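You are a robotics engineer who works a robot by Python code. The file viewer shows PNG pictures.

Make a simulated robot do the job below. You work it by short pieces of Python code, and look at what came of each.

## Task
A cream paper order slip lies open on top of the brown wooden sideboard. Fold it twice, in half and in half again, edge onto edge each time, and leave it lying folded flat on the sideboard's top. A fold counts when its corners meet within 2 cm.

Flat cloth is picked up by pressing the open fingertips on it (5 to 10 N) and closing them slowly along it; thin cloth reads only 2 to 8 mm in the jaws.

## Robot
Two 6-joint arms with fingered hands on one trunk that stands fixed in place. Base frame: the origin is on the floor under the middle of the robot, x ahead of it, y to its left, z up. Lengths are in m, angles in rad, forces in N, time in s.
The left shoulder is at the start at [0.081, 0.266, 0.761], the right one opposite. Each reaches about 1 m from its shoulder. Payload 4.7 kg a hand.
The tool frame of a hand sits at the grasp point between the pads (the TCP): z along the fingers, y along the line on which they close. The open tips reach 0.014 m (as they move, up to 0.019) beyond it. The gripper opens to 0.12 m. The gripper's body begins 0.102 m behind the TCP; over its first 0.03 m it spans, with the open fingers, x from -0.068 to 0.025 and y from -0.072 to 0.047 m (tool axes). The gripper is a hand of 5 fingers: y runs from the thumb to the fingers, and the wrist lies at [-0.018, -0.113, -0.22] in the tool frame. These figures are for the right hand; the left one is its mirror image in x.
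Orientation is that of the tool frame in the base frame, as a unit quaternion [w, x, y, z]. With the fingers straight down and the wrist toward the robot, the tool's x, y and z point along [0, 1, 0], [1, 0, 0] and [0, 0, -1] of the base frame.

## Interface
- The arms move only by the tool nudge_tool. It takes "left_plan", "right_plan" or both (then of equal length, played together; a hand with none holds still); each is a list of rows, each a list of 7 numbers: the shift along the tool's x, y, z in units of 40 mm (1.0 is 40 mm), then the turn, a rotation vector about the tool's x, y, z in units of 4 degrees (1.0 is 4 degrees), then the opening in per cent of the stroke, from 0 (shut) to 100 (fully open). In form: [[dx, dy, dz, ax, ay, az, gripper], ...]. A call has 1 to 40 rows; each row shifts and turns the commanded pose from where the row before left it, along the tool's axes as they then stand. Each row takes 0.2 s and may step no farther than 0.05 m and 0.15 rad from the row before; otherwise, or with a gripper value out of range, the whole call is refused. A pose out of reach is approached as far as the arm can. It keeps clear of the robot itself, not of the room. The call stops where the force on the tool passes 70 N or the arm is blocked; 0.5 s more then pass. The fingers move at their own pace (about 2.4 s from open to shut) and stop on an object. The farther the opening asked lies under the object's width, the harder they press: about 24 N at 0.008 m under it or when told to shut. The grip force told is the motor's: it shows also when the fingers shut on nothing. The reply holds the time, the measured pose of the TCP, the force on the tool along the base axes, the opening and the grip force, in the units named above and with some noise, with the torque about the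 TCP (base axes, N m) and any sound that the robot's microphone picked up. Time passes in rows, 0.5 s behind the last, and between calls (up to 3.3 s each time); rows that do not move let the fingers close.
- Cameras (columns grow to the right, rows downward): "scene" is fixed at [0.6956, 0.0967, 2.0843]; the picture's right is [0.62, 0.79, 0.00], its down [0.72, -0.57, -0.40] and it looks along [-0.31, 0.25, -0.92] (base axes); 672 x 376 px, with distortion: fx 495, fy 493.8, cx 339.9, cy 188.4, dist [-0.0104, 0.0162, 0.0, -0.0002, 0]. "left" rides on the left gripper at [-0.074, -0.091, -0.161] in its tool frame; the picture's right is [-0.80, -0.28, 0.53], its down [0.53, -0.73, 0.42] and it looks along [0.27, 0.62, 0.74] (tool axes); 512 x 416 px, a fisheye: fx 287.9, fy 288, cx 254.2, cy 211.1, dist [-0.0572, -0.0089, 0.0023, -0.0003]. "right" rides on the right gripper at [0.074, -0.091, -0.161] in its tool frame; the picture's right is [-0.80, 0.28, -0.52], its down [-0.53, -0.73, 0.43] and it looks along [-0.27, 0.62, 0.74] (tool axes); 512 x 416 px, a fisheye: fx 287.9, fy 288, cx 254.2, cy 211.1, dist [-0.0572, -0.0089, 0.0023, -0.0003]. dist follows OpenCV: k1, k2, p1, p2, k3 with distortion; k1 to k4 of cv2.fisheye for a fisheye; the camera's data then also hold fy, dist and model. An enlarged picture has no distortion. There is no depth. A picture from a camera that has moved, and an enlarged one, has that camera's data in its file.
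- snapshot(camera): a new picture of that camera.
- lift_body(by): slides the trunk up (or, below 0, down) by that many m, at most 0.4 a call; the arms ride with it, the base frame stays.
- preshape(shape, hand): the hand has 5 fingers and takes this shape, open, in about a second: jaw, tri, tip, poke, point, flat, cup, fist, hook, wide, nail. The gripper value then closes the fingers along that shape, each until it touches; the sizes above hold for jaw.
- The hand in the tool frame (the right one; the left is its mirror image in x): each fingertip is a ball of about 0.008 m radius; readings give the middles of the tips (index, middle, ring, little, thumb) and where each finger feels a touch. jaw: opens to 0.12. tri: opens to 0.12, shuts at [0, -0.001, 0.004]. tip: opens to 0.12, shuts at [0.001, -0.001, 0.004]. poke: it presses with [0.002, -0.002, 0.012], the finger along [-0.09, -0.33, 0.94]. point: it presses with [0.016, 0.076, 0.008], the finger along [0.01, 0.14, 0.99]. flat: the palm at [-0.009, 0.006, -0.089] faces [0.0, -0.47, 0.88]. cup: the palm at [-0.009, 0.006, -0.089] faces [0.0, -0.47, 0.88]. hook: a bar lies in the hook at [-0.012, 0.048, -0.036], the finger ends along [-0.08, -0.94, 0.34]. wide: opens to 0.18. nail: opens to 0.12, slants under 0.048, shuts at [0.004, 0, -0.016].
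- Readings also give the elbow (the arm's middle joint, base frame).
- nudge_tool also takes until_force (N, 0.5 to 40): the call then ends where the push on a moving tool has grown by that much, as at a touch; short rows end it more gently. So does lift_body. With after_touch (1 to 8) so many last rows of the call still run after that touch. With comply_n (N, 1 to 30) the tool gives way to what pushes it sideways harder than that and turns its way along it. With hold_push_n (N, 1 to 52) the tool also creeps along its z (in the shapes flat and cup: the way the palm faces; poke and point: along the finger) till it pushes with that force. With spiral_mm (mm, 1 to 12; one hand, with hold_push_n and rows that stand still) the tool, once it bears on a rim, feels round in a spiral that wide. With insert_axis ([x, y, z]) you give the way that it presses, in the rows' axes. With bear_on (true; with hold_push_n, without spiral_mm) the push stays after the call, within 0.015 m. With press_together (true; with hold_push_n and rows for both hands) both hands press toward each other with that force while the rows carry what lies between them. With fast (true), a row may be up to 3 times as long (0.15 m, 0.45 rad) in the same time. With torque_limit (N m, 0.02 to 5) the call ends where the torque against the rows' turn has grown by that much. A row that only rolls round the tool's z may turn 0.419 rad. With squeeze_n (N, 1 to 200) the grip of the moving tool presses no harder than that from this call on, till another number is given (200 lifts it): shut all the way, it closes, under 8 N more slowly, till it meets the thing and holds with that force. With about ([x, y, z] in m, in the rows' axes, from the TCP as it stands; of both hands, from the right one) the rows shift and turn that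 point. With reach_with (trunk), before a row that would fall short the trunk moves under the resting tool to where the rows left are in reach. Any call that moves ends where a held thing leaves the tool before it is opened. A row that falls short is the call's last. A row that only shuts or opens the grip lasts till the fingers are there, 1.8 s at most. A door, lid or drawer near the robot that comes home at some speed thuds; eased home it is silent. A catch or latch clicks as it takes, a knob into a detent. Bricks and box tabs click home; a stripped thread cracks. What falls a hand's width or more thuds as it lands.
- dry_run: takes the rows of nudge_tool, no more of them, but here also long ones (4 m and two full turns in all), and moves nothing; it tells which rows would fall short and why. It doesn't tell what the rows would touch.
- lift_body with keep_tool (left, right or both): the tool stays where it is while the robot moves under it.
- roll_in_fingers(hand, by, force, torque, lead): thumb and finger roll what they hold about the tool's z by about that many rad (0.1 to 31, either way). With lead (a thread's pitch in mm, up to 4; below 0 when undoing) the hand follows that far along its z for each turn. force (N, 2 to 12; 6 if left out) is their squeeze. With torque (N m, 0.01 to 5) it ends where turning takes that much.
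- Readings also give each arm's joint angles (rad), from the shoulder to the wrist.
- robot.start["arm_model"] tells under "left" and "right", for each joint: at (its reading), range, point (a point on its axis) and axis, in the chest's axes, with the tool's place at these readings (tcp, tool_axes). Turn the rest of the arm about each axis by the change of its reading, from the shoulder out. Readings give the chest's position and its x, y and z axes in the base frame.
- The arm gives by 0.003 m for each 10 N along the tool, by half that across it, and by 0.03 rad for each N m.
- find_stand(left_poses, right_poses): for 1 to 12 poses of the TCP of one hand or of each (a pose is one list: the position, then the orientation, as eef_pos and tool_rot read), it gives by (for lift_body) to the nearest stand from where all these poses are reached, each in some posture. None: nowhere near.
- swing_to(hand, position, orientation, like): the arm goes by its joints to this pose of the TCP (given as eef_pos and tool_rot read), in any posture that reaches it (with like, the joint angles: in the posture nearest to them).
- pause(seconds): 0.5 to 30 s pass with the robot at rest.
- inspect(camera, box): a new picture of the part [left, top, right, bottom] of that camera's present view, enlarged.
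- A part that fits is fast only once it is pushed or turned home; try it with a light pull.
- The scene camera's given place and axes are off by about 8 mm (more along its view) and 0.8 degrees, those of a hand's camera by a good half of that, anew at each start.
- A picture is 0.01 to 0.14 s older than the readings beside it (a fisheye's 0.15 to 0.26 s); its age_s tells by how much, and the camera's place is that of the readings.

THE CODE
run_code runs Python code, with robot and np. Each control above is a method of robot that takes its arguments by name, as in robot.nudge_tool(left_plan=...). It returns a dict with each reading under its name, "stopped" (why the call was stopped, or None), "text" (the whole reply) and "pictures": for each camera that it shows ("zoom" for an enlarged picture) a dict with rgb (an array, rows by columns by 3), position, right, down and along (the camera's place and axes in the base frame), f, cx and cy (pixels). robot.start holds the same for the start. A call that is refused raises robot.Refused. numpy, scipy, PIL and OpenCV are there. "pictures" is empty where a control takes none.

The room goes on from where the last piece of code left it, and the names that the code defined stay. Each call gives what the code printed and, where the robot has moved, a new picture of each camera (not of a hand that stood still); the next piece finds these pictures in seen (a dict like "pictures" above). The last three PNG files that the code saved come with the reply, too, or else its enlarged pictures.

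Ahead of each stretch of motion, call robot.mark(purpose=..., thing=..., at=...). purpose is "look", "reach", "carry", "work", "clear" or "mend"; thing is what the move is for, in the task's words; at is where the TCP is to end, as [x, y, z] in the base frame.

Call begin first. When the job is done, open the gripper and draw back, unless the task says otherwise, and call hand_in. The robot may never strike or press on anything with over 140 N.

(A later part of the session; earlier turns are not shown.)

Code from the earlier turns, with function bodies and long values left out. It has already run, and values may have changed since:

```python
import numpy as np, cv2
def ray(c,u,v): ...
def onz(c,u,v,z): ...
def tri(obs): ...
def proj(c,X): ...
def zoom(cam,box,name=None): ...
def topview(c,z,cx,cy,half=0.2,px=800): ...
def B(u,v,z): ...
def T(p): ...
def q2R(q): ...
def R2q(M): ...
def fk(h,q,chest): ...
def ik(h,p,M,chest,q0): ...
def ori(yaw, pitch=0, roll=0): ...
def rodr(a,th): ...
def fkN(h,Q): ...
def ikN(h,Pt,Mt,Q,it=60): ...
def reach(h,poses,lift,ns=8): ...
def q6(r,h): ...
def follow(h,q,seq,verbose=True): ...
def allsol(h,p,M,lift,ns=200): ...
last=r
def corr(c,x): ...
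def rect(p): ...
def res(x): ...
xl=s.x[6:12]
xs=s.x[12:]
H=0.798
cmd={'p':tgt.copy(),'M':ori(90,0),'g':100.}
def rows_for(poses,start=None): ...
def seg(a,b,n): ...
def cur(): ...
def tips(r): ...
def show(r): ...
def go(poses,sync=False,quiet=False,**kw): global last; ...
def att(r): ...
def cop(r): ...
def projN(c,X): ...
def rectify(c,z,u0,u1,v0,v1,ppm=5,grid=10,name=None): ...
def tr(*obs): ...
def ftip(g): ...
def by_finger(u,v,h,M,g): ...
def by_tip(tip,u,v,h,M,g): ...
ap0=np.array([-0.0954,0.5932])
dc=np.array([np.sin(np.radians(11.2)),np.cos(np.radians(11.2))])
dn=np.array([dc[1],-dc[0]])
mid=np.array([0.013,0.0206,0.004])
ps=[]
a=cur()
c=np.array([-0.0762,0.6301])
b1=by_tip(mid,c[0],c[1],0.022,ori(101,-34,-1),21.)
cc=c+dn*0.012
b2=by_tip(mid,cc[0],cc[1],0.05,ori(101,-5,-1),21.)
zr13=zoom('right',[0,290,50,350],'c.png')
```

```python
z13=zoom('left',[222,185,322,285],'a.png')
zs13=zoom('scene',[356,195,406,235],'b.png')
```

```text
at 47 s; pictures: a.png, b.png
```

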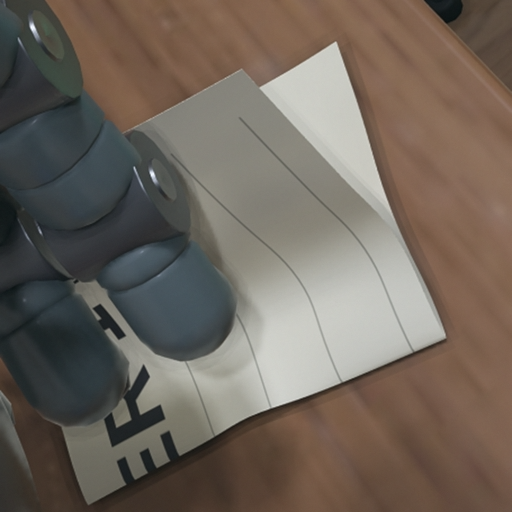

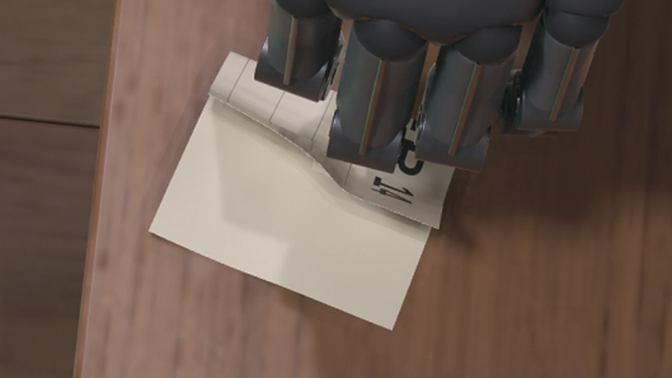

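```python
cl=corr(z13,xl);cs=corr(zs13,xs)
print('apex near',tr((cl,446,339),(cs,230,51)))
print('upper near',tr((cl,242,68),(cs,208,93)))
print('lower near',tr((cl,336,41),(cs,148,230)))
print('lower far',T(onz(cs,393,329,H+0.001)))
print('upper far',tr((cs,439,229),(zr13,27,268)), 'lower far',tr((cs,393,329),(zr13,101,262)))
for h in (0.0,0.004,0.008): print(h,[np.round(T(onz(cl,u,v,H+h))*1000)[:2].tolist() for u,v in [(446,339),(342,381),(270,407),(213,436),(86,504),(365,245),(298,280),(243,325)]])
for h in (0.02,0.03,0.04): print(T(onz(cs,439,229,H+h)))
print('edge',T(onz(cs,118,0,H)),T(onz(cs,76,376,H)),T(onz(cl,425,5,H)),T(onz(cl,510,98,H)))
```

```text
apex near ([-83.7, 583.6, -0.9], np.float64(0.4))
upper near ([-50.4, 577.4, 48.9], np.float64(0.2))
lower near ([-24.7, 564.8, 0.2], np.float64(0.2))
lower far [-0.0026  0.6378  0.799 ]
upper far ([-39.3, 649.9, -14.2], np.float64(0.8)) lower far ([-17.9, 641.0, -48.6], np.float64(1.3))
0.0 [[-84.0, 584.0], [-78.0, 602.0], [-73.0, 615.0], [-70.0, 627.0], [-64.0, 654.0], [-61.0, 585.0], [-58.0, 598.0], [-57.0, 611.0]]
0.004 [[-86.0, 584.0], [-80.0, 602.0], [-75.0, 614.0], [-72.0, 626.0], [-66.0, 652.0], [-63.0, 584.0], [-60.0, 597.0], [-60.0, 610.0]]
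0.008 [[-87.0, 583.0], [-81.0, 601.0], [-77.0, 613.0], [-74.0, 624.0], [-68.0, 650.0], [-65.0, 584.0], [-62.0, 597.0], [-62.0, 609.0]]
[-0.0277  0.6473  0.818 ]
[-0.0241  0.6466  0.828 ]
[-0.0205  0.6459  0.838 ]
edge [-0.0957  0.5486  0.798 ] [0.0217 0.5485 0.798 ] [-0.0318  0.5484  0.798 ] [-0.0579  0.5491  0.798 ]
at 47 s; pictures: none, as the robot has not moved
```

```python
def thumb(g): return np.array([0.0,-(0.0006*g+0.0095),0.0036])
ap0=np.array([-0.084,0.584]); an=15.7; dc=np.array([np.sin(np.radians(an)),np.cos(np.radians(an))]); dn=np.array([dc[1],-dc[0]])
c=ap0+0.024*dc+0.009*dn
yw=90+an
a=cur()
b0=(a[0]+B(0,0,0.02),ori(102,2,-1),26.)
b1=by_tip(thumb(38),c[0],c[1],0.042,ori(yw,26,0),38.)
b2=by_tip(thumb(38),c[0],c[1],0.008,ori(yw,28,0),38.)
robot.mark(purpose='work',thing='order slip',at=b2[0].tolist())
ps=seg(a,b0,2)+seg(b0,b1,4)+seg(b1,b2,8)
for p,M,g in ps: print(np.round(T(p+M@ftip(g))*1000-[0,0,H*1000]),end=' ')
r=go(ps,until_force=5)
z14=zoom('left',[222,190,352,330],'a.png')
zs14=zoom('scene',[356,190,416,240],'b.png')
```

```text
[-64. 614.  60.] [-62. 614.  72.] [-49. 607.  71.] [-37. 601.  70.] [-25. 595.  69.] [-13. 589.  69.] [-13. 589.  65.] [-13. 589.  61.] [-13. 589.  57.] [-13. 589.  53.] [-13. 589.  49.] [-13. 589.  45.] [-14. 589.  41.] [-14. 589.  37.] stopped stopped in row 14 (left hand): the force on the tool changed by as much as was asked; the commanded pose now lies on the row's line, as far along as the tool got | tcp [-0.0445  0.5962  0.8303] F [ 0.2121 -0.2121  1.9   ] tq [-0.      0.0707  0.04  ] gap 0.0428 grip 0.0
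 tips(u,v,z-H) mm [[-18.0, 581.8, 41.9], [-12.5, 600.3, 42.5], [-9.1, 620.4, 44.6], [-7.8, 638.3, 60.2], [-69.2, 602.7, 15.0]]
 left_fingertips: [[-0.0066, 0.0305, 0.0051], [0.0127, 0.031, 0.0046], [0.033, 0.03, 0.0016], [0.0504, 0.034, -0.0141], [-0.0004, -0.0307, 0.0035]]
 left_touch: [-, -, -, -, [-0.0055, -0.0349, 0.015]]
 left_joint angles: [-0.265, 0.843, 0.0, 1.555, 2.056, -1.087, -1.646]
 left joints allow a turn about the tool's z of: [1.745, -0.873]
 stopped in row 14 (left hand): the force on the tool changed by as much as was asked; the commanded pose now lies on the row's line, as far along as the tool got
at 52 s; pictures: scene, left, a.png, b.png
```

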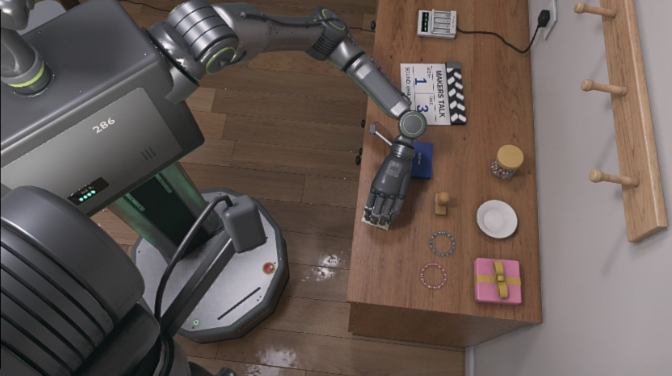

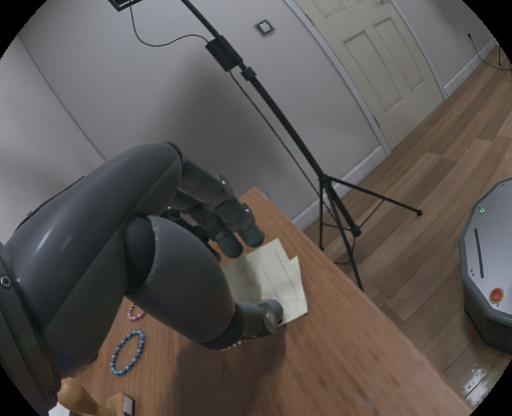

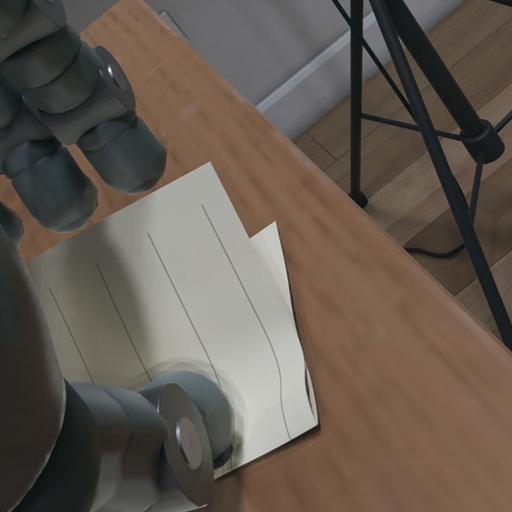

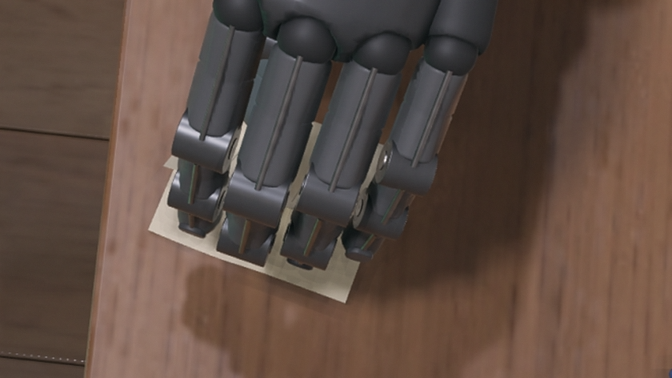

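```python
z=zoom('left',[282,280,322,330],'c.png')
def nail(g): return thumb(g)+np.array([0,-0.0045,0.011])
pn=np.array(last['left_eef_pos'])+q2R(last['left_tool_rot'])@nail(36); pn=T(pn); print(pn)
ps=[]
for pit,g in [(26,35),(24,32),(21,29),(18,26),(15,23),(12,20),(9,17),(6,17),(3,17),(1,17),(0,17),(0,17),(0,17)]:
    ps.append(by_tip(nail(g),pn[0],pn[1],pn[2]-H-0.001,ori(yw,pit,-1),float(g)))
r=go(ps); print(att(r),cop(r))
z15=zoom('left',[215,190,335,310],'a.png')
zs15=zoom('scene',[356,190,416,240],'b.png')
```

```text
[-0.0684  0.6028  0.8009]
stopped None | tcp [-0.0457  0.5965  0.814 ] F [0.5657 0.2828 2.9   ] tq [-0.0283 -0.0707  0.02  ] gap 0.0205 grip 1.0
 tips(u,v,z-H) mm [[-32.0, 585.6, 12.0], [-23.9, 604.1, 11.7], [-23.9, 624.7, 15.5], [-17.8, 641.5, 29.1], [-62.2, 601.2, 13.0]]
 left_mean force: [0.04, -0.49, 3.3]
 left_fingertips: [[-0.0068, 0.0161, 0.0041], [0.0132, 0.0189, 0.0041], [0.033, 0.0134, 0.0], [0.0507, 0.0147, -0.0138], [0.0001, -0.0172, 0.003]]
 left_joint angles: [-0.199, 0.81, 0.0, 1.813, 1.349, -1.201, -1.049]
 left joints allow a turn about the tool's z of: [1.047, -2.618]
[105.68  -0.09  -0.81] [ 0.0198 -0.0072]
at 56 s; pictures: scene, left, c.png, a.png, b.png
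```

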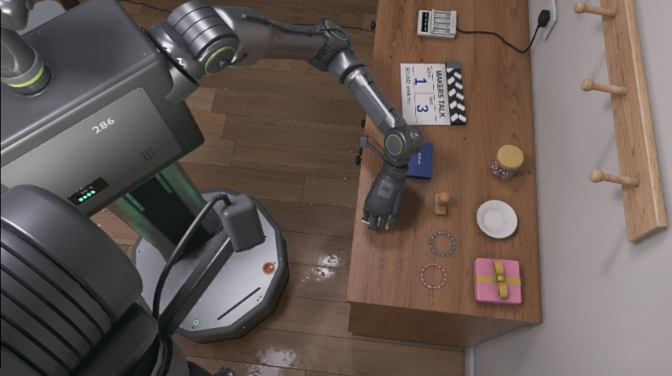

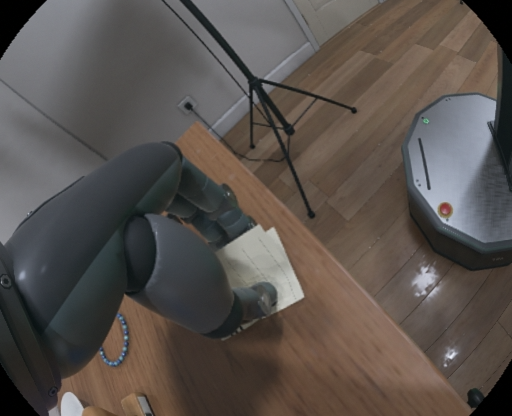

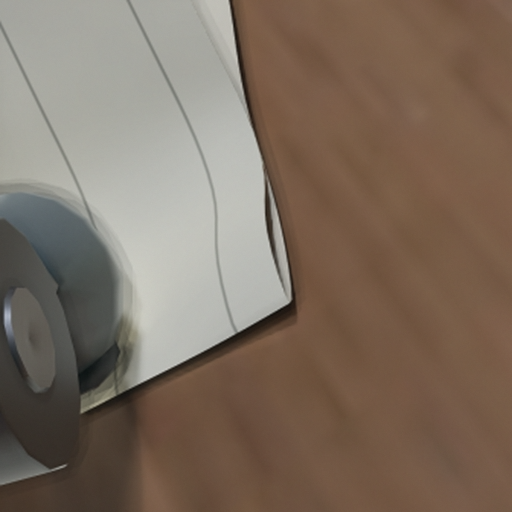

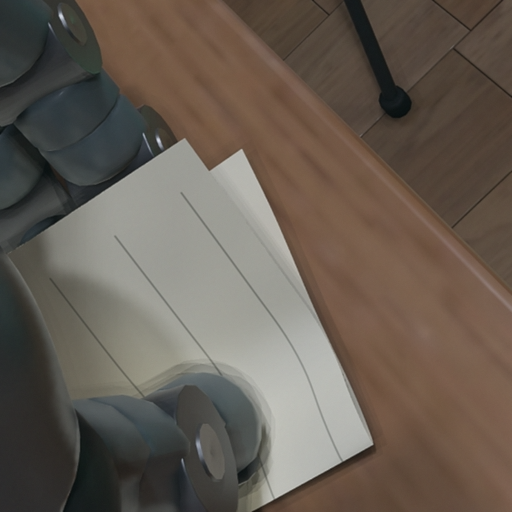

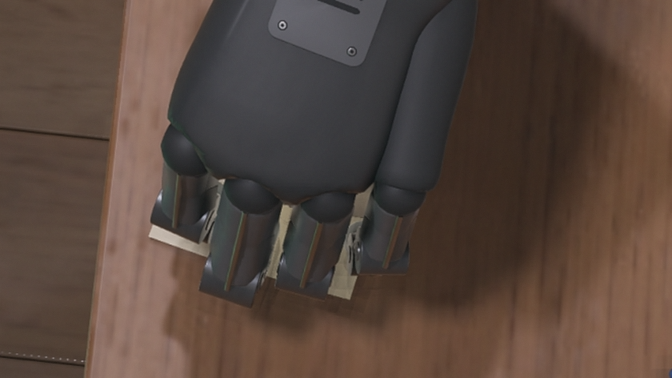

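```python
cl=corr(z14,xl);cs=corr(zs14,xs)
up=tr((cl,210,162),(cs,164,166)); lo=tr((cl,275,221),(cs,148,230))
print('upper near',up,'lower near',lo,'apex',T(onz(cl,318,425,H+0.002)))
cl=corr(z15,xl)
print('now apex',T(onz(cl,373,444,H+0.002)),'lower',T(onz(cl,241,149,H+0.001)))
for h in (0.02,0.025,0.03,0.035): 
    X=T(onz(cl,185,138,H+h)); print(h,X,np.linalg.norm(X-T(onz(cl,373,444,H+0.002))))
```

```text
upper near ([-34.3, 568.4, 34.4], np.float64(0.2)) lower near ([-20.6, 565.3, 3.0], np.float64(0.3)) apex [-0.079   0.5838  0.8   ]
now apex [-0.0813  0.5808  0.8   ] lower [-0.0206  0.5652  0.799 ]
0.02 [-0.0242  0.5698  0.818 ] 0.06084510310622063
0.025 [-0.0283  0.5691  0.823 ] 0.058948008044535365
0.03 [-0.0323  0.5685  0.828 ] 0.05771789219141904
0.035 [-0.0364  0.5679  0.833 ] 0.05719780460657227
at 56 s; pictures: none, as the robot has not moved
```

```python
robot.mark(purpose='mend',thing='order slip',at=B(-0.049,0.597,H+0.016).tolist())
ps=[]
for pit,g in [(4,17),(7,21),(9,28),(12,35),(20,36),(28,36),(35,33),(39,27),(41,20),(41,14),(39,11),(33,11),(26,11),(19,11),(12,11),(6,11),(2,11),(0,11),(0,11),(0,11)]:
    ps.append(by_tip(nail(g),pn[0],pn[1],pn[2]-H-0.0015,ori(yw,pit,-1),float(g)))
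r=go(ps); print(att(r),cop(r))
z15=zoom('left',[215,190,335,310],'a.png')
zs15=zoom('scene',[356,190,416,240],'b.png')
```

```text
stopped None | tcp [-0.0496  0.5985  0.8143] F [ 0.2828 -0.      4.5   ] tq [-0.0849 -0.0141 -0.02  ] gap 0.0105 grip 0.8
 tips(u,v,z-H) mm [[-40.2, 589.0, 11.6], [-33.9, 607.6, 12.0], [-33.6, 628.0, 16.3], [-26.6, 643.5, 29.2], [-63.4, 602.2, 13.7]]
 left_mean force: [-0.01, -0.63, 2.99]
 left_fingertips: [[-0.0065, 0.0117, 0.0048], [0.0131, 0.0127, 0.004], [0.0327, 0.0075, -0.0007], [0.0493, 0.01, -0.014], [-0.0001, -0.0142, 0.0027]]
 left_touch: [[-0.0118, 0.0114, 0.0134], -, -, -, -]
 left_joint angles: [-0.202, 0.819, 0.0, 1.806, 1.365, -1.197, -1.058]
 left joints allow a turn about the tool's z of: [1.047, -2.618]
[105.68  -0.21  -1.25] [ 0.0027 -0.0263]
at 60 s; pictures: scene, left, a.png, b.png
```

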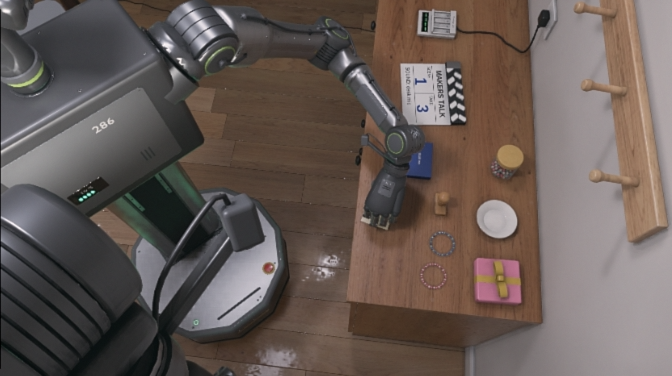

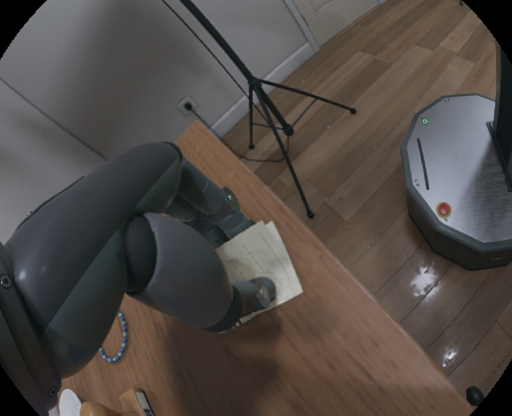

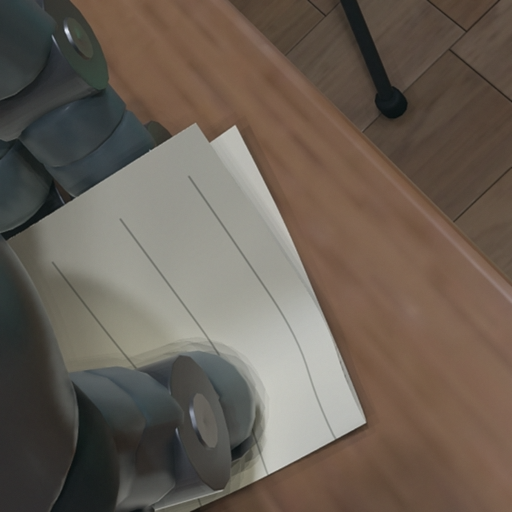

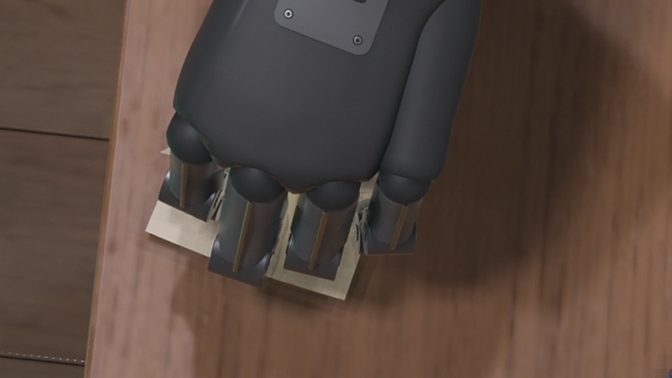

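```python
cl=corr(z15,xl);cs=corr(zs15,xs)
print(tr((cl,196,123),(cs,160,152)),tr((cl,234,125),(cs,145,231)),T(onz(cl,367,423,H+0.002)))
z=zoom('left',[205,200,285,280],'a.png')
z=zoom('scene',[358,200,398,235],'b.png')
z=zoom('right',[0,305,30,345],'c.png')
```

```text
([-38.4, 566.6, 37.2], np.float64(0.4)) ([-19.4, 564.4, 5.2], np.float64(0.5)) [-0.0796  0.5817  0.8   ]
at 60 s; pictures: a.png, b.png, c.png
```

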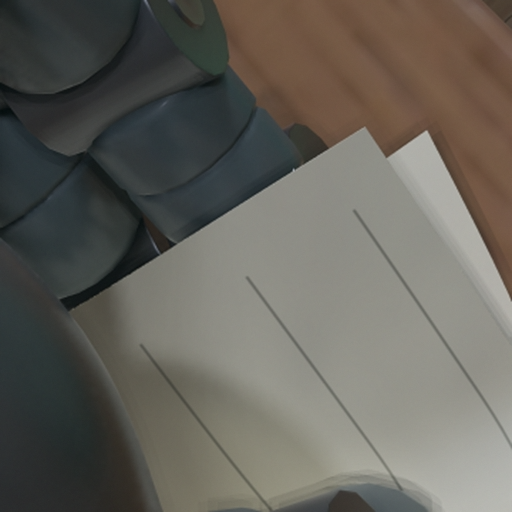

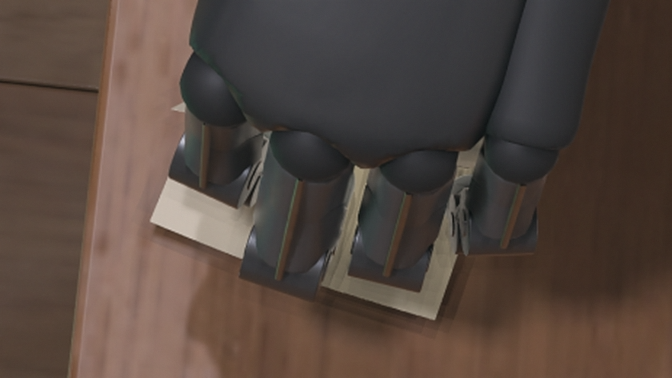

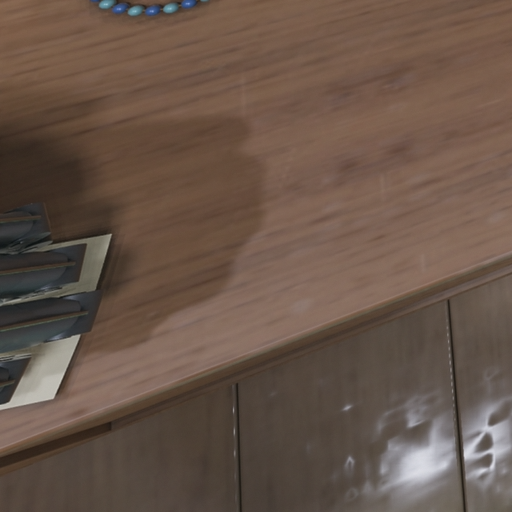

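```python
ps=[]
for pit,g in [(4,11),(6,16),(6,22),(6,28),(6,34),(6,40),(7,46),(12,46),(19,46),(26,46),(33,46),(40,46),(44,42),(44,36),(44,30),(44,24),(44,24)]:
    ps.append(by_tip(nail(g),pn[0],pn[1],pn[2]-H-0.0015,ori(yw,pit,-1),float(g)))
r=go(ps); print(att(r),cop(r))
z16=zoom('left',[215,200,345,330],'a.png')
zs16=zoom('scene',[356,190,416,240],'b.png')
```

```text
stopped None | tcp [-0.0593  0.6005  0.8287] F [ 0.     -0.2828  0.1   ] tq [-0.0354  0.0354  0.02  ] gap 0.0311 grip 3.7
 tips(u,v,z-H) mm [[-44.3, 588.3, 42.0], [-35.8, 607.7, 43.6], [-36.3, 628.2, 43.1], [-39.1, 647.6, 55.0], [-72.2, 603.1, 15.7]]
 left_fingertips: [[-0.0076, 0.0206, 0.0042], [0.0134, 0.0238, 0.0046], [0.0329, 0.0192, 0.0004], [0.0505, 0.0216, -0.0141], [-0.0009, -0.0199, 0.0017]]
 left_joint angles: [-0.22, 0.792, 0.0, 1.269, 2.37, -1.33, -1.948]
 left joints allow a turn about the tool's z of: [1.571, -1.222]
[105.65  43.73  -0.96] [-0.3536 -0.314 ]
at 65 s; pictures: scene, left, a.png, b.png
```

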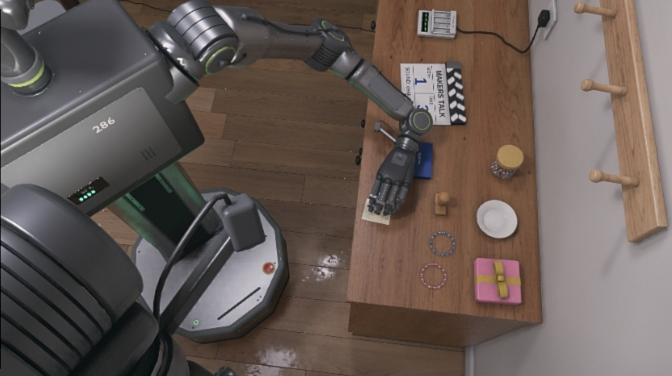

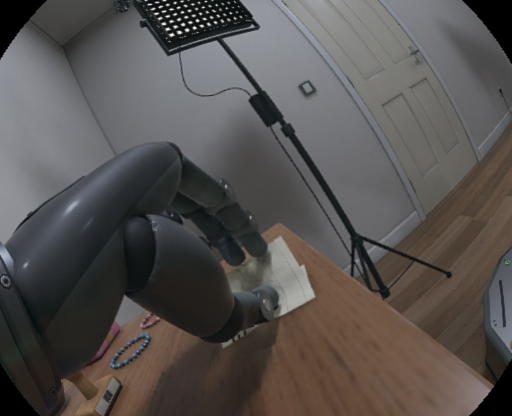

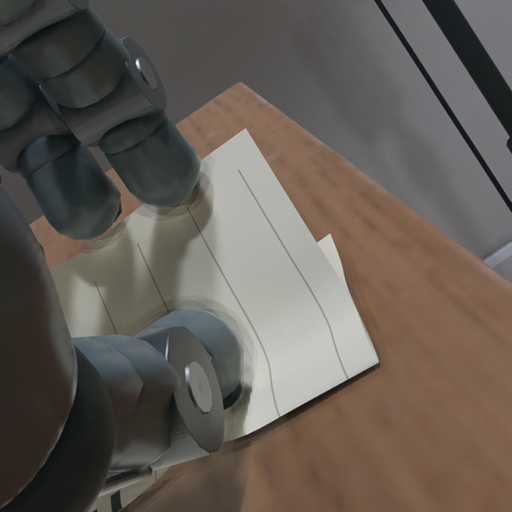

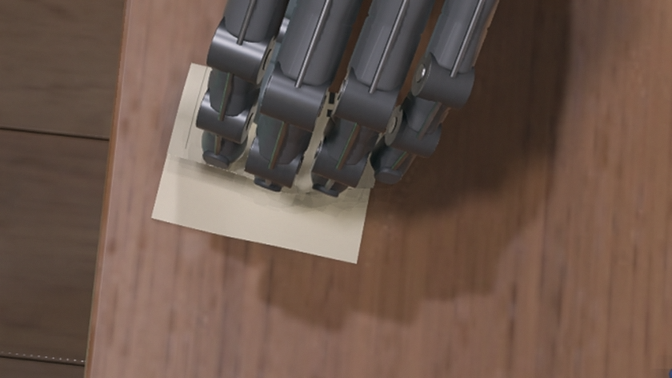

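```python
cl=corr(z16,xl);cs=corr(zs16,xs)
print(tr((cl,380,364),(cs,191,63)),tr((cl,246,128),(cs,170,156)),tr((cl,330,234),(cs,152,217)),T(onz(cs,357,263,H+0.001)))
ps=[]
for pit,g,dz in [(44,19,-0.002),(44,14,-0.003),(44,10,-0.003),(42,10,-0.003),(36,10,-0.003),(30,10,-0.003),(24,10,-0.003),(18,10,-0.0025),(12,10,-0.002),(6,10,-0.002),(2,10,-0.002),(0,10,-0.002),(0,10,-0.002),(0,10,-0.002)]:
    ps.append(by_tip(nail(g),pn[0],pn[1],pn[2]-H+dz,ori(yw,pit,-1),float(g)))
r=go(ps); print(att(r),cop(r))
z17=zoom('left',[215,190,335,310],'a.png')
zs17=zoom('scene',[356,190,416,240],'b.png')
```

```text
([-87.5, 574.5, 2.6], np.float64(0.2)) ([-37.2, 569.3, 37.4], np.float64(0.6)) ([-25.7, 565.9, 3.1], np.float64(0.1)) [-0.0175  0.6414  0.799 ]
stopped None | tcp [-0.0506  0.5989  0.8141] F [-0.0707 -1.2021  4.2   ] tq [-0.0141 -0.0283  0.01  ] gap 0.0261 grip 3.8
 tips(u,v,z-H) mm [[-35.2, 586.5, 11.5], [-26.4, 605.8, 11.6], [-26.8, 626.9, 15.0], [-18.5, 642.7, 29.3], [-66.3, 603.5, 14.2]]
 left_mean force: [-0.29, -0.82, 2.58]
 left_fingertips: [[-0.0077, 0.0183, 0.0046], [0.0133, 0.0215, 0.004], [0.0334, 0.0154, 0.0003], [0.0506, 0.019, -0.0144], [0.0002, -0.0163, 0.0021]]
 left_joint angles: [-0.204, 0.819, 0.0, 1.808, 1.36, -1.197, -1.058]
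 left joints allow a turn about the tool's z of: [1.047, -2.618]
[105.68  -0.54  -1.16] [ 0.0089 -0.0012]
at 68 s; pictures: scene, left, a.png, b.png
```

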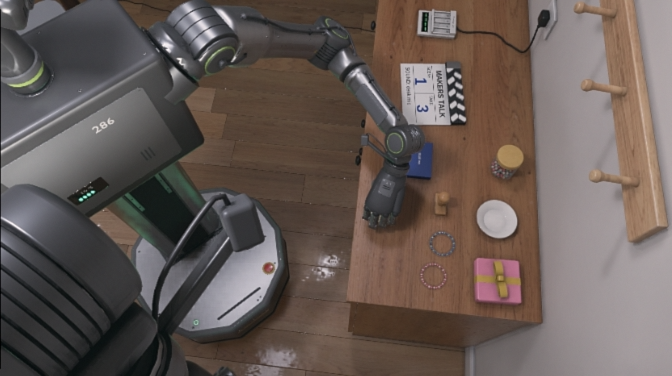

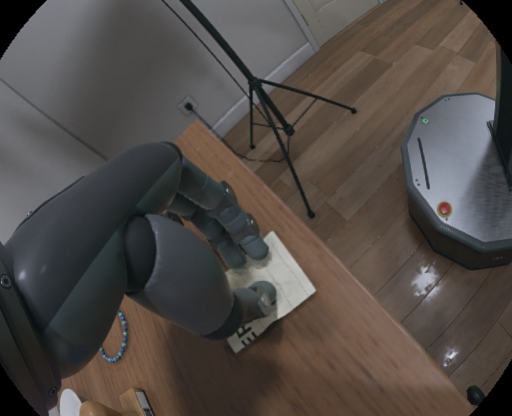

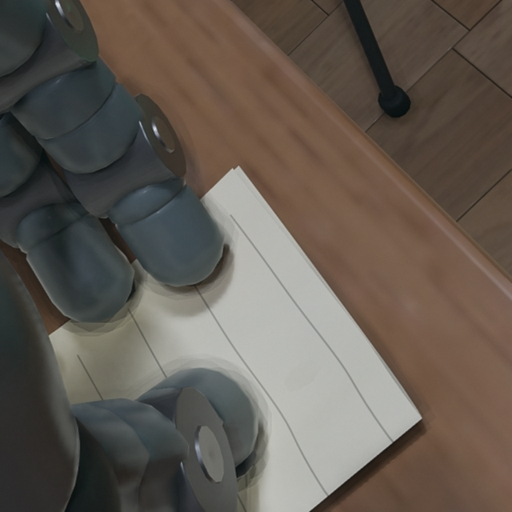

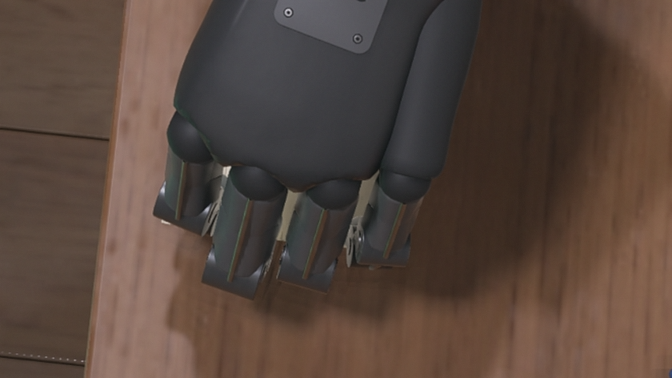

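```python
z17=zoom('left',[205,215,335,360],'a.png')
rectify(corr(z17,xl),H+0.002,-120,10,545,670,name='b.png')
```

```text
at 68 s; pictures: a.png, b.png
```

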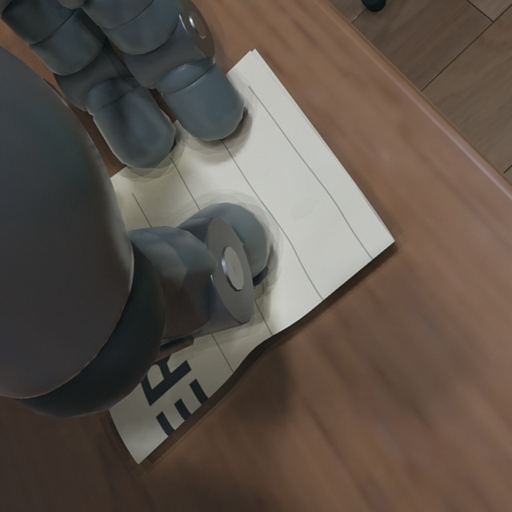

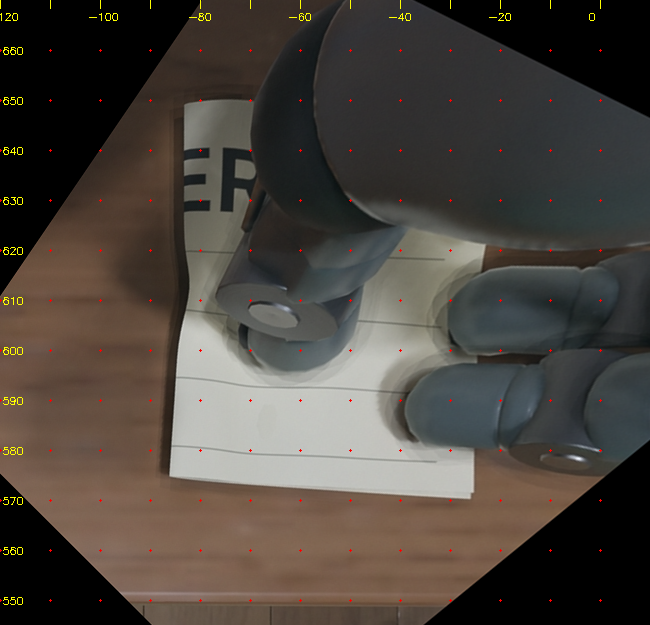

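```python
robot.mark(purpose='work',thing='order slip',at=last['left_eef_pos'])
cmd['p']=np.array(last['left_eef_pos']); cmd['g']=21.
b=(cmd['p']+B(0,0,-0.002),ori(yw,1.2,-1),21.)
r=go([b]*25,hold_push_n=22,squeeze_n=200); print(att(r),cop(r))
z18=zoom('left',[205,215,335,360],'a.png')
r=robot.pause(seconds=5); last=r; show(r)
```

```text
stopped None | tcp [-0.0501  0.5981  0.8122] F [-0.5657 -1.1314 23.2   ] tq [-0.0283  0.1273 -0.02  ] gap 0.0234 grip 0.8
 tips(u,v,z-H) mm [[-38.3, 587.9, 11.1], [-31.0, 605.6, 11.6], [-28.0, 625.5, 13.6], [-22.3, 643.1, 27.5], [-65.0, 600.5, 13.1]]
 left_mean force: [0.04, -1.85, 21.58]
 left_fingertips: [[-0.0065, 0.014, 0.0034], [0.0125, 0.0162, 0.0026], [0.0324, 0.0137, 0.0003], [0.0507, 0.0146, -0.0139], [-0.0017, -0.015, 0.0009]]
 left_touch: [[-0.011, 0.014, 0.0128], -, -, -, [-0.0052, -0.0181, 0.0118]]
 left_joint angles: [-0.202, 0.817, 0.0, 1.789, 1.384, -1.187, -1.087]
 left joints allow a turn about the tool's z of: [1.047, -2.793]
[105.81   0.71  -0.9 ] [-0.0068 -0.0005]
stopped None | tcp [-0.0501  0.5981  0.8122] F [-0.1414  0.7071 22.3   ] tq [-0.0354  0.1626  0.02  ] gap 0.0234 grip 0.6
 tips(u,v,z-H) mm [[-38.3, 587.9, 11.1], [-31.0, 605.6, 11.7], [-28.0, 625.5, 13.6], [-22.3, 643.1, 27.5], [-64.9, 600.5, 13.1]]
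 left_mean force: [0.09, 0.02, 22.92]
 left_fingertips: [[-0.0065, 0.014, 0.0034], [0.0125, 0.0162, 0.0026], [0.0324, 0.0137, 0.0003], [0.0507, 0.0146, -0.0139], [-0.0017, -0.015, 0.0009]]
 left_touch: [[-0.0103, 0.0138, 0.0128], -, -, -, [-0.0057, -0.0174, 0.0129]]
 left_joint angles: [-0.202, 0.817, 0.0, 1.789, 1.386, -1.187, -1.087]
at 78 s; pictures: scene, left, a.png
```

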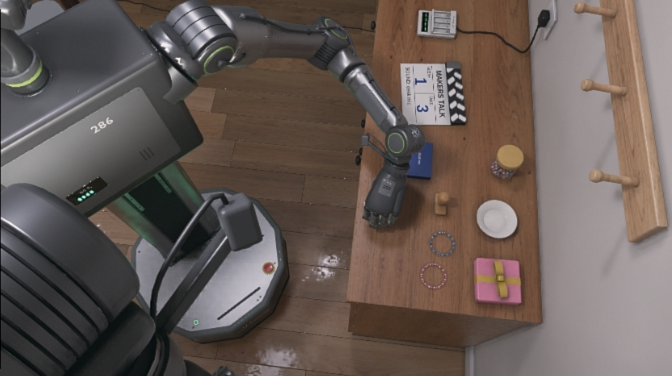

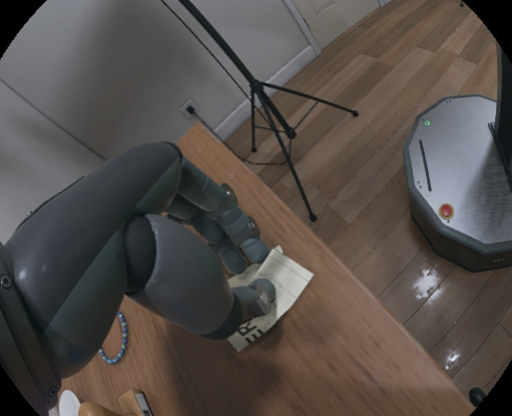

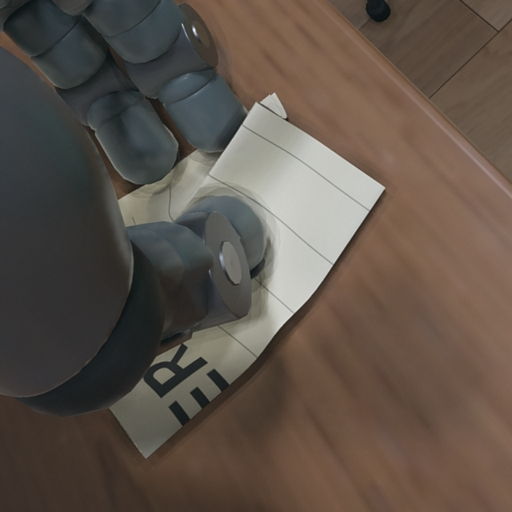

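```python
z19=zoom('left',[245,232,325,312],'a.png')
rectify(corr(z18,xl),H+0.002,-120,10,545,670,name='b.png')
zs19=zoom('scene',[356,190,416,240],'c.png')
```

```text
at 78 s; pictures: a.png, b.png, c.png
```

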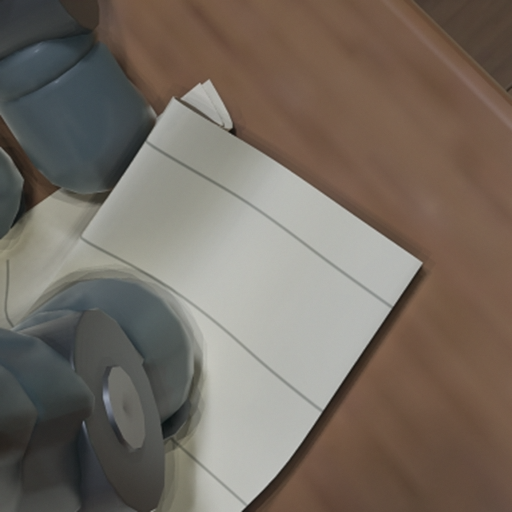

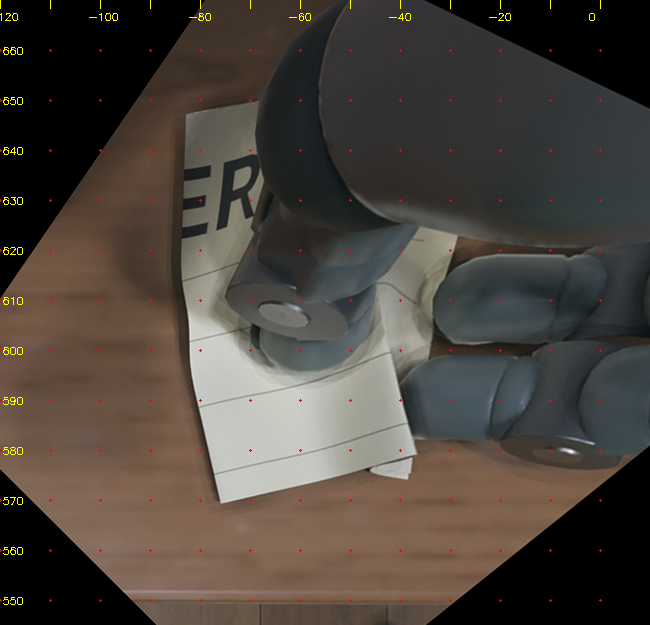

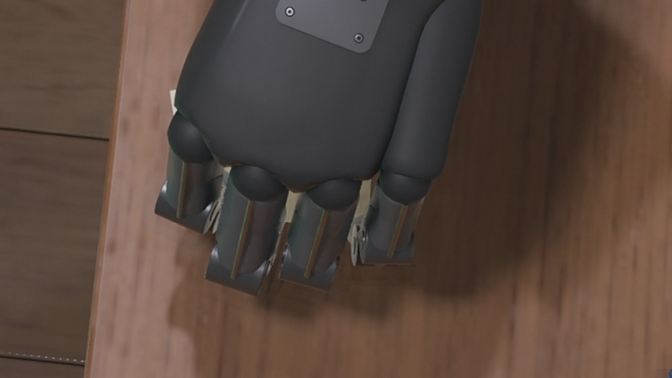

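```python
robot.mark(purpose='mend',thing='order slip',at=B(-0.04,0.595,H+0.025).tolist())
cmd['p']=np.array(last['left_eef_pos'])
pn=np.array([-0.0700,0.6025,H+0.0012])
ps=[]
for pit,g in [(3,21),(5,21),(6,25),(7,30),(8,35),(9,40),(12,44),(16,44),(20,44),(20,44)]:
    ps.append(by_tip(nail(g),pn[0],pn[1],pn[2]-H,ori(yw,pit,-1),float(g)))
r=go(ps); print(att(r),cop(r))
z20=zoom('left',[215,215,345,345],'a.png')
rectify(corr(z20,xl),H+0.002,-120,10,545,670,name='b.png')
zs20=zoom('scene',[356,190,416,240],'c.png')
```

```text
stopped None | tcp [-0.0358  0.5928  0.8259] F [ 2.7577  0.6364 20.1   ] tq [ 0.1414  0.5657 -0.05  ] gap 0.052 grip 0.0
 tips(u,v,z-H) mm [[-5.1, 576.9, 34.7], [1.4, 595.9, 34.5], [6.4, 615.7, 39.3], [6.8, 633.1, 52.2], [-64.9, 601.0, 14.5]]
 left_fingertips: [[-0.007, 0.0342, 0.0047], [0.0131, 0.0352, 0.005], [0.0335, 0.0362, 0.0], [0.0501, 0.0364, -0.0139], [0.0, -0.033, 0.0028]]
 left_touch: [-, -, -, -, [-0.0038, -0.0374, 0.0142]]
 left_joint angles: [-0.246, 0.84, 0.0, 1.649, 1.829, -1.072, -1.436]
 left joints allow a turn about the tool's z of: [1.396, -2.793]
[105.75  19.05  -0.77] [-0.0301  0.0066]
at 81 s; pictures: scene, left, a.png, b.png, c.png
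```

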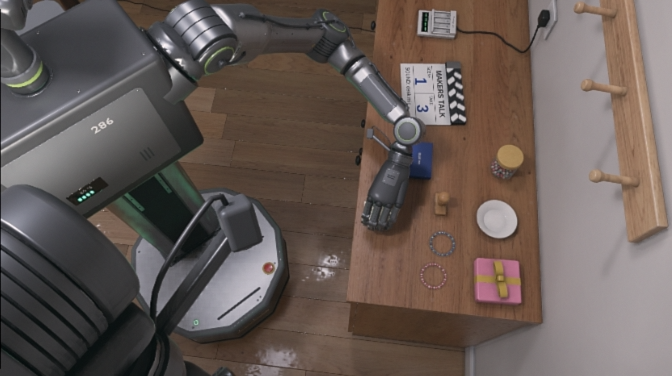

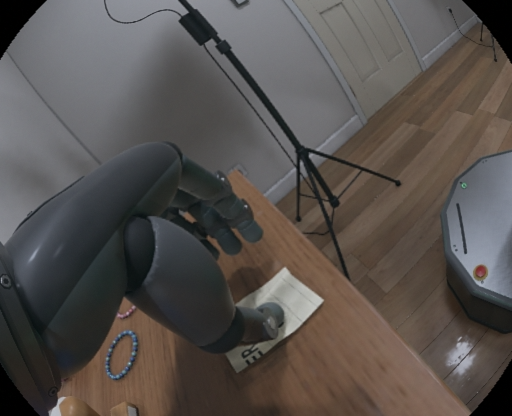

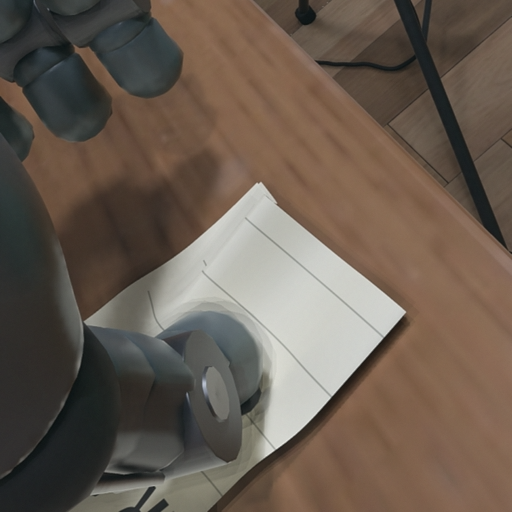

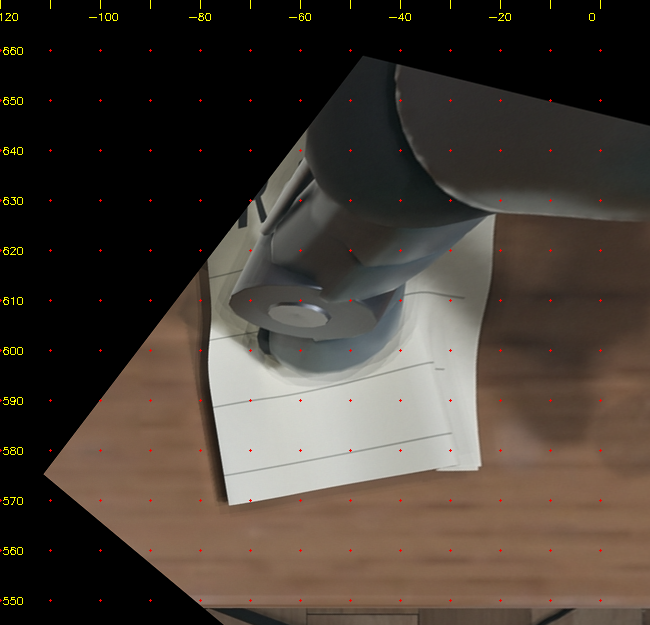

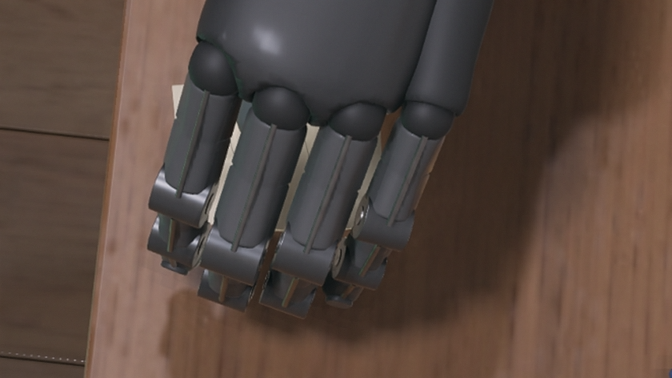

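```python
cmd['p']=np.array(last['left_eef_pos'])+B(0,0,-0.004)
a=cur(); b=(a[0]+B(-0.012,0.005,0.05),ori(100,12,0),44.)
r=go(seg(a,(a[0]+B(0,0,0.012),a[1],44.),3)+seg((a[0]+B(0,0,0.012),a[1],44.),b,4))
z21=zoom('left',[225,225,355,355],'a.png')
rectify(corr(z21,xl),H+0.002,-120,10,545,670,name='b.png')
zs21=zoom('scene',[356,190,416,240],'c.png')
```

```text
stopped None | tcp [-0.0506  0.5982  0.8663] F [ 0.0707 -0.0707  0.5   ] tq [-0.0141 -0.     -0.01  ] gap 0.0526 grip 0.2
 tips(u,v,z-H) mm [[-18.0, 585.3, 70.6], [-13.4, 604.9, 70.6], [-9.9, 624.9, 75.8], [-9.5, 641.7, 89.5], [-84.8, 604.4, 56.5]]
 left_fingertips: [[-0.007, 0.0342, 0.0047], [0.0131, 0.0352, 0.005], [0.0335, 0.0362, 0.0], [0.0501, 0.0364, -0.0139], [0.0001, -0.0364, 0.0045]]
 left_joint angles: [-0.319, 0.969, 0.0, 1.868, 1.677, -0.923, -1.119]
 left joints allow a turn about the tool's z of: [1.396, -2.443]
at 83 s; pictures: scene, left, a.png, b.png, c.png
```

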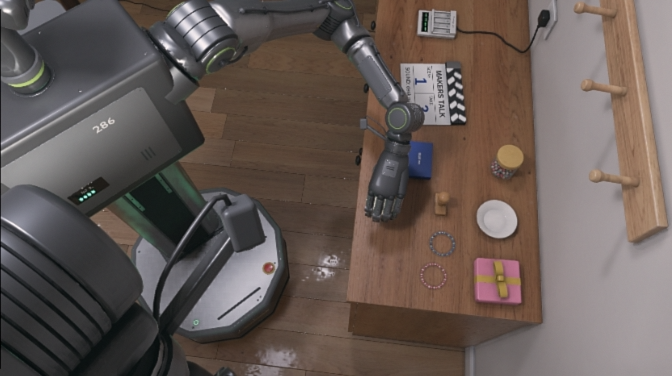

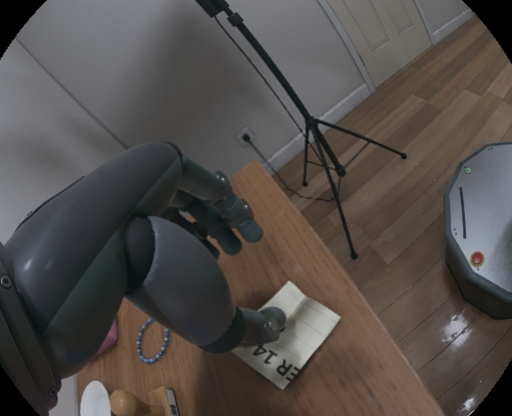

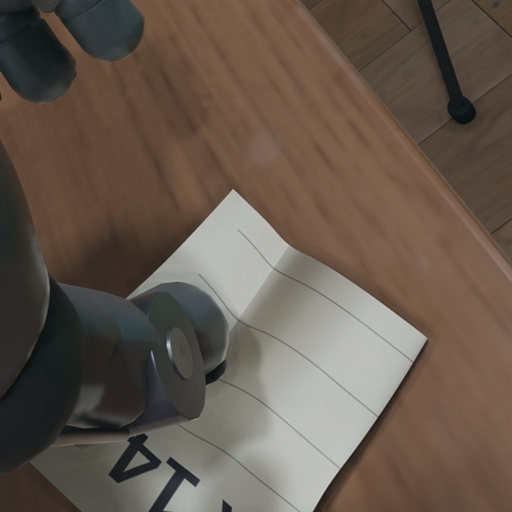

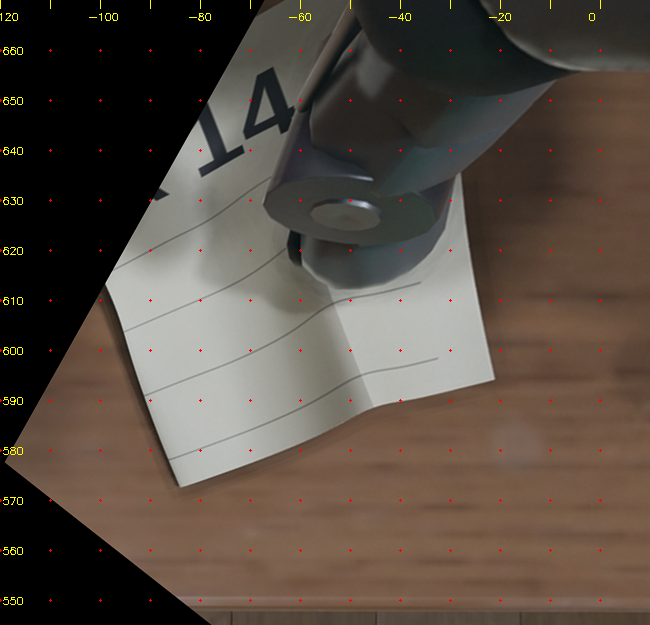

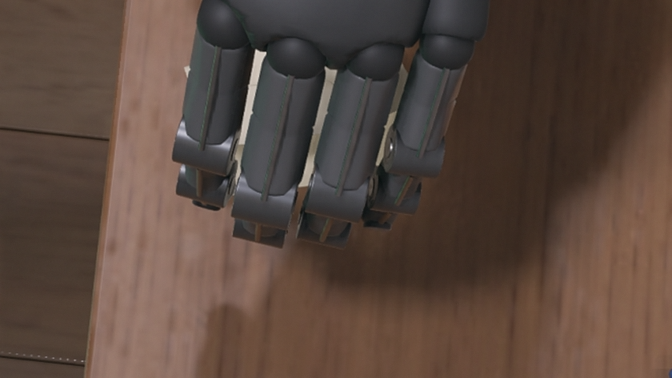

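```python
z22=zoom('left',[220,270,350,400],'a.png')
rectify(corr(z22,xl),H+0.002,-130,0,555,680,name='b.png')
zr22=zoom('right',[0,300,40,350],'c.png')
```

```text
at 83 s; pictures: a.png, b.png, c.png
```

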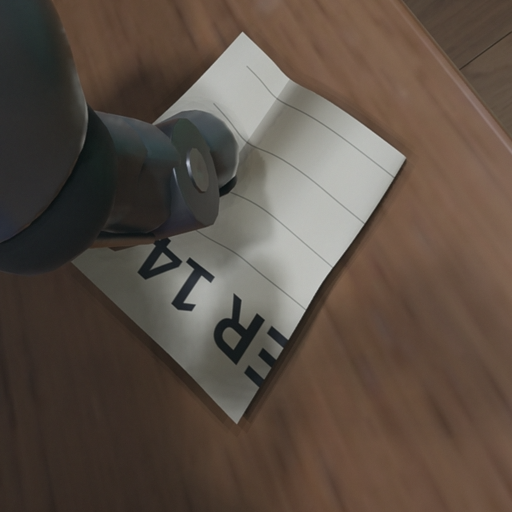

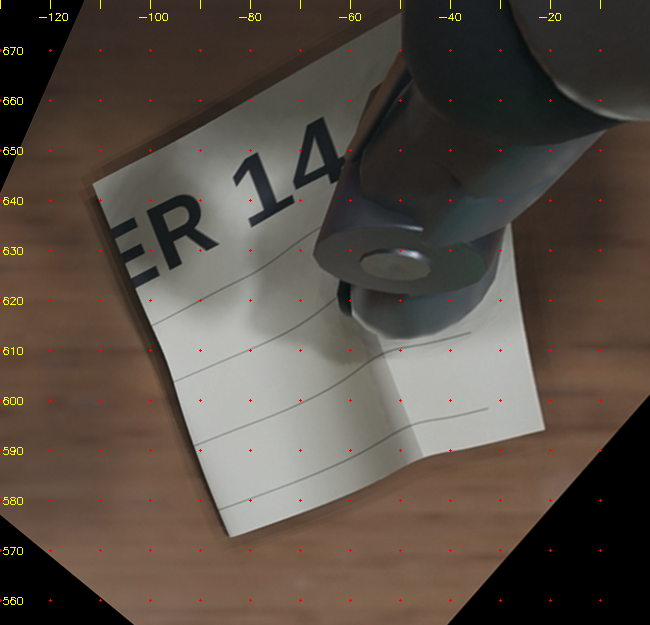

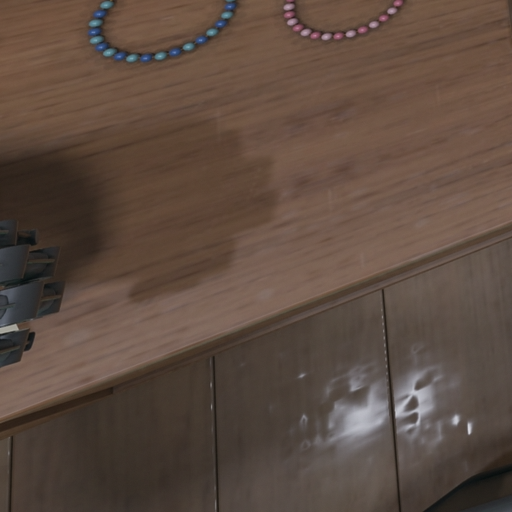

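```python
robot.mark(purpose='reach',thing='order slip',at=B(-0.075,0.62,H+0.03).tolist())
a=cur(); b=(B(-0.078,0.612,H+0.085),ori(30,0,0),40.)
ps=seg(a,b,10)
print(robot.dry_run(left_plan=rows_for(ps+seg(b,(B(-0.075,0.62,H+0.016),ori(-21,0,0),40.),8)))['text'])
r=go(ps)
z23=zoom('left',[220,215,350,345],'a.png')
rectify(corr(z23,xl),H+0.002,-130,0,555,680,name='b.png')
zs23=zoom('scene',[356,182,416,232],'c.png')
```

```text
every row is in reach
left fingertips at the last pose, as now bent (base frame): [[0.404, 0.523, 0.805], [0.386, 0.532, 0.806], [0.369, 0.541, 0.811], [0.353, 0.549, 0.825], [0.369, 0.462, 0.806]]
stopped None | tcp [-0.08    0.6134  0.8795] F [-0.4243 -0.7071  0.6   ] tq [ 0.0071 -0.0354  0.01  ] gap 0.0489 grip 0.0
 tips(u,v,z-H) mm [[-58.0, 639.5, 76.4], [-74.7, 648.1, 76.2], [-91.8, 658.5, 81.8], [-104.7, 669.3, 95.2], [-97.1, 584.0, 77.5]]
 left_fingertips: [[-0.0062, 0.0335, 0.005], [0.0126, 0.0328, 0.0052], [0.0326, 0.0333, -0.0004], [0.0491, 0.0363, -0.0137], [0.0004, -0.034, 0.0041]]
 left_joint angles: [-0.398, 0.834, 0.0, 2.272, 0.372, -1.176, 0.716]
 left joints allow a turn about the tool's z of: [2.443, -1.047]
at 85 s; pictures: scene, left, a.png, b.png, c.png
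```

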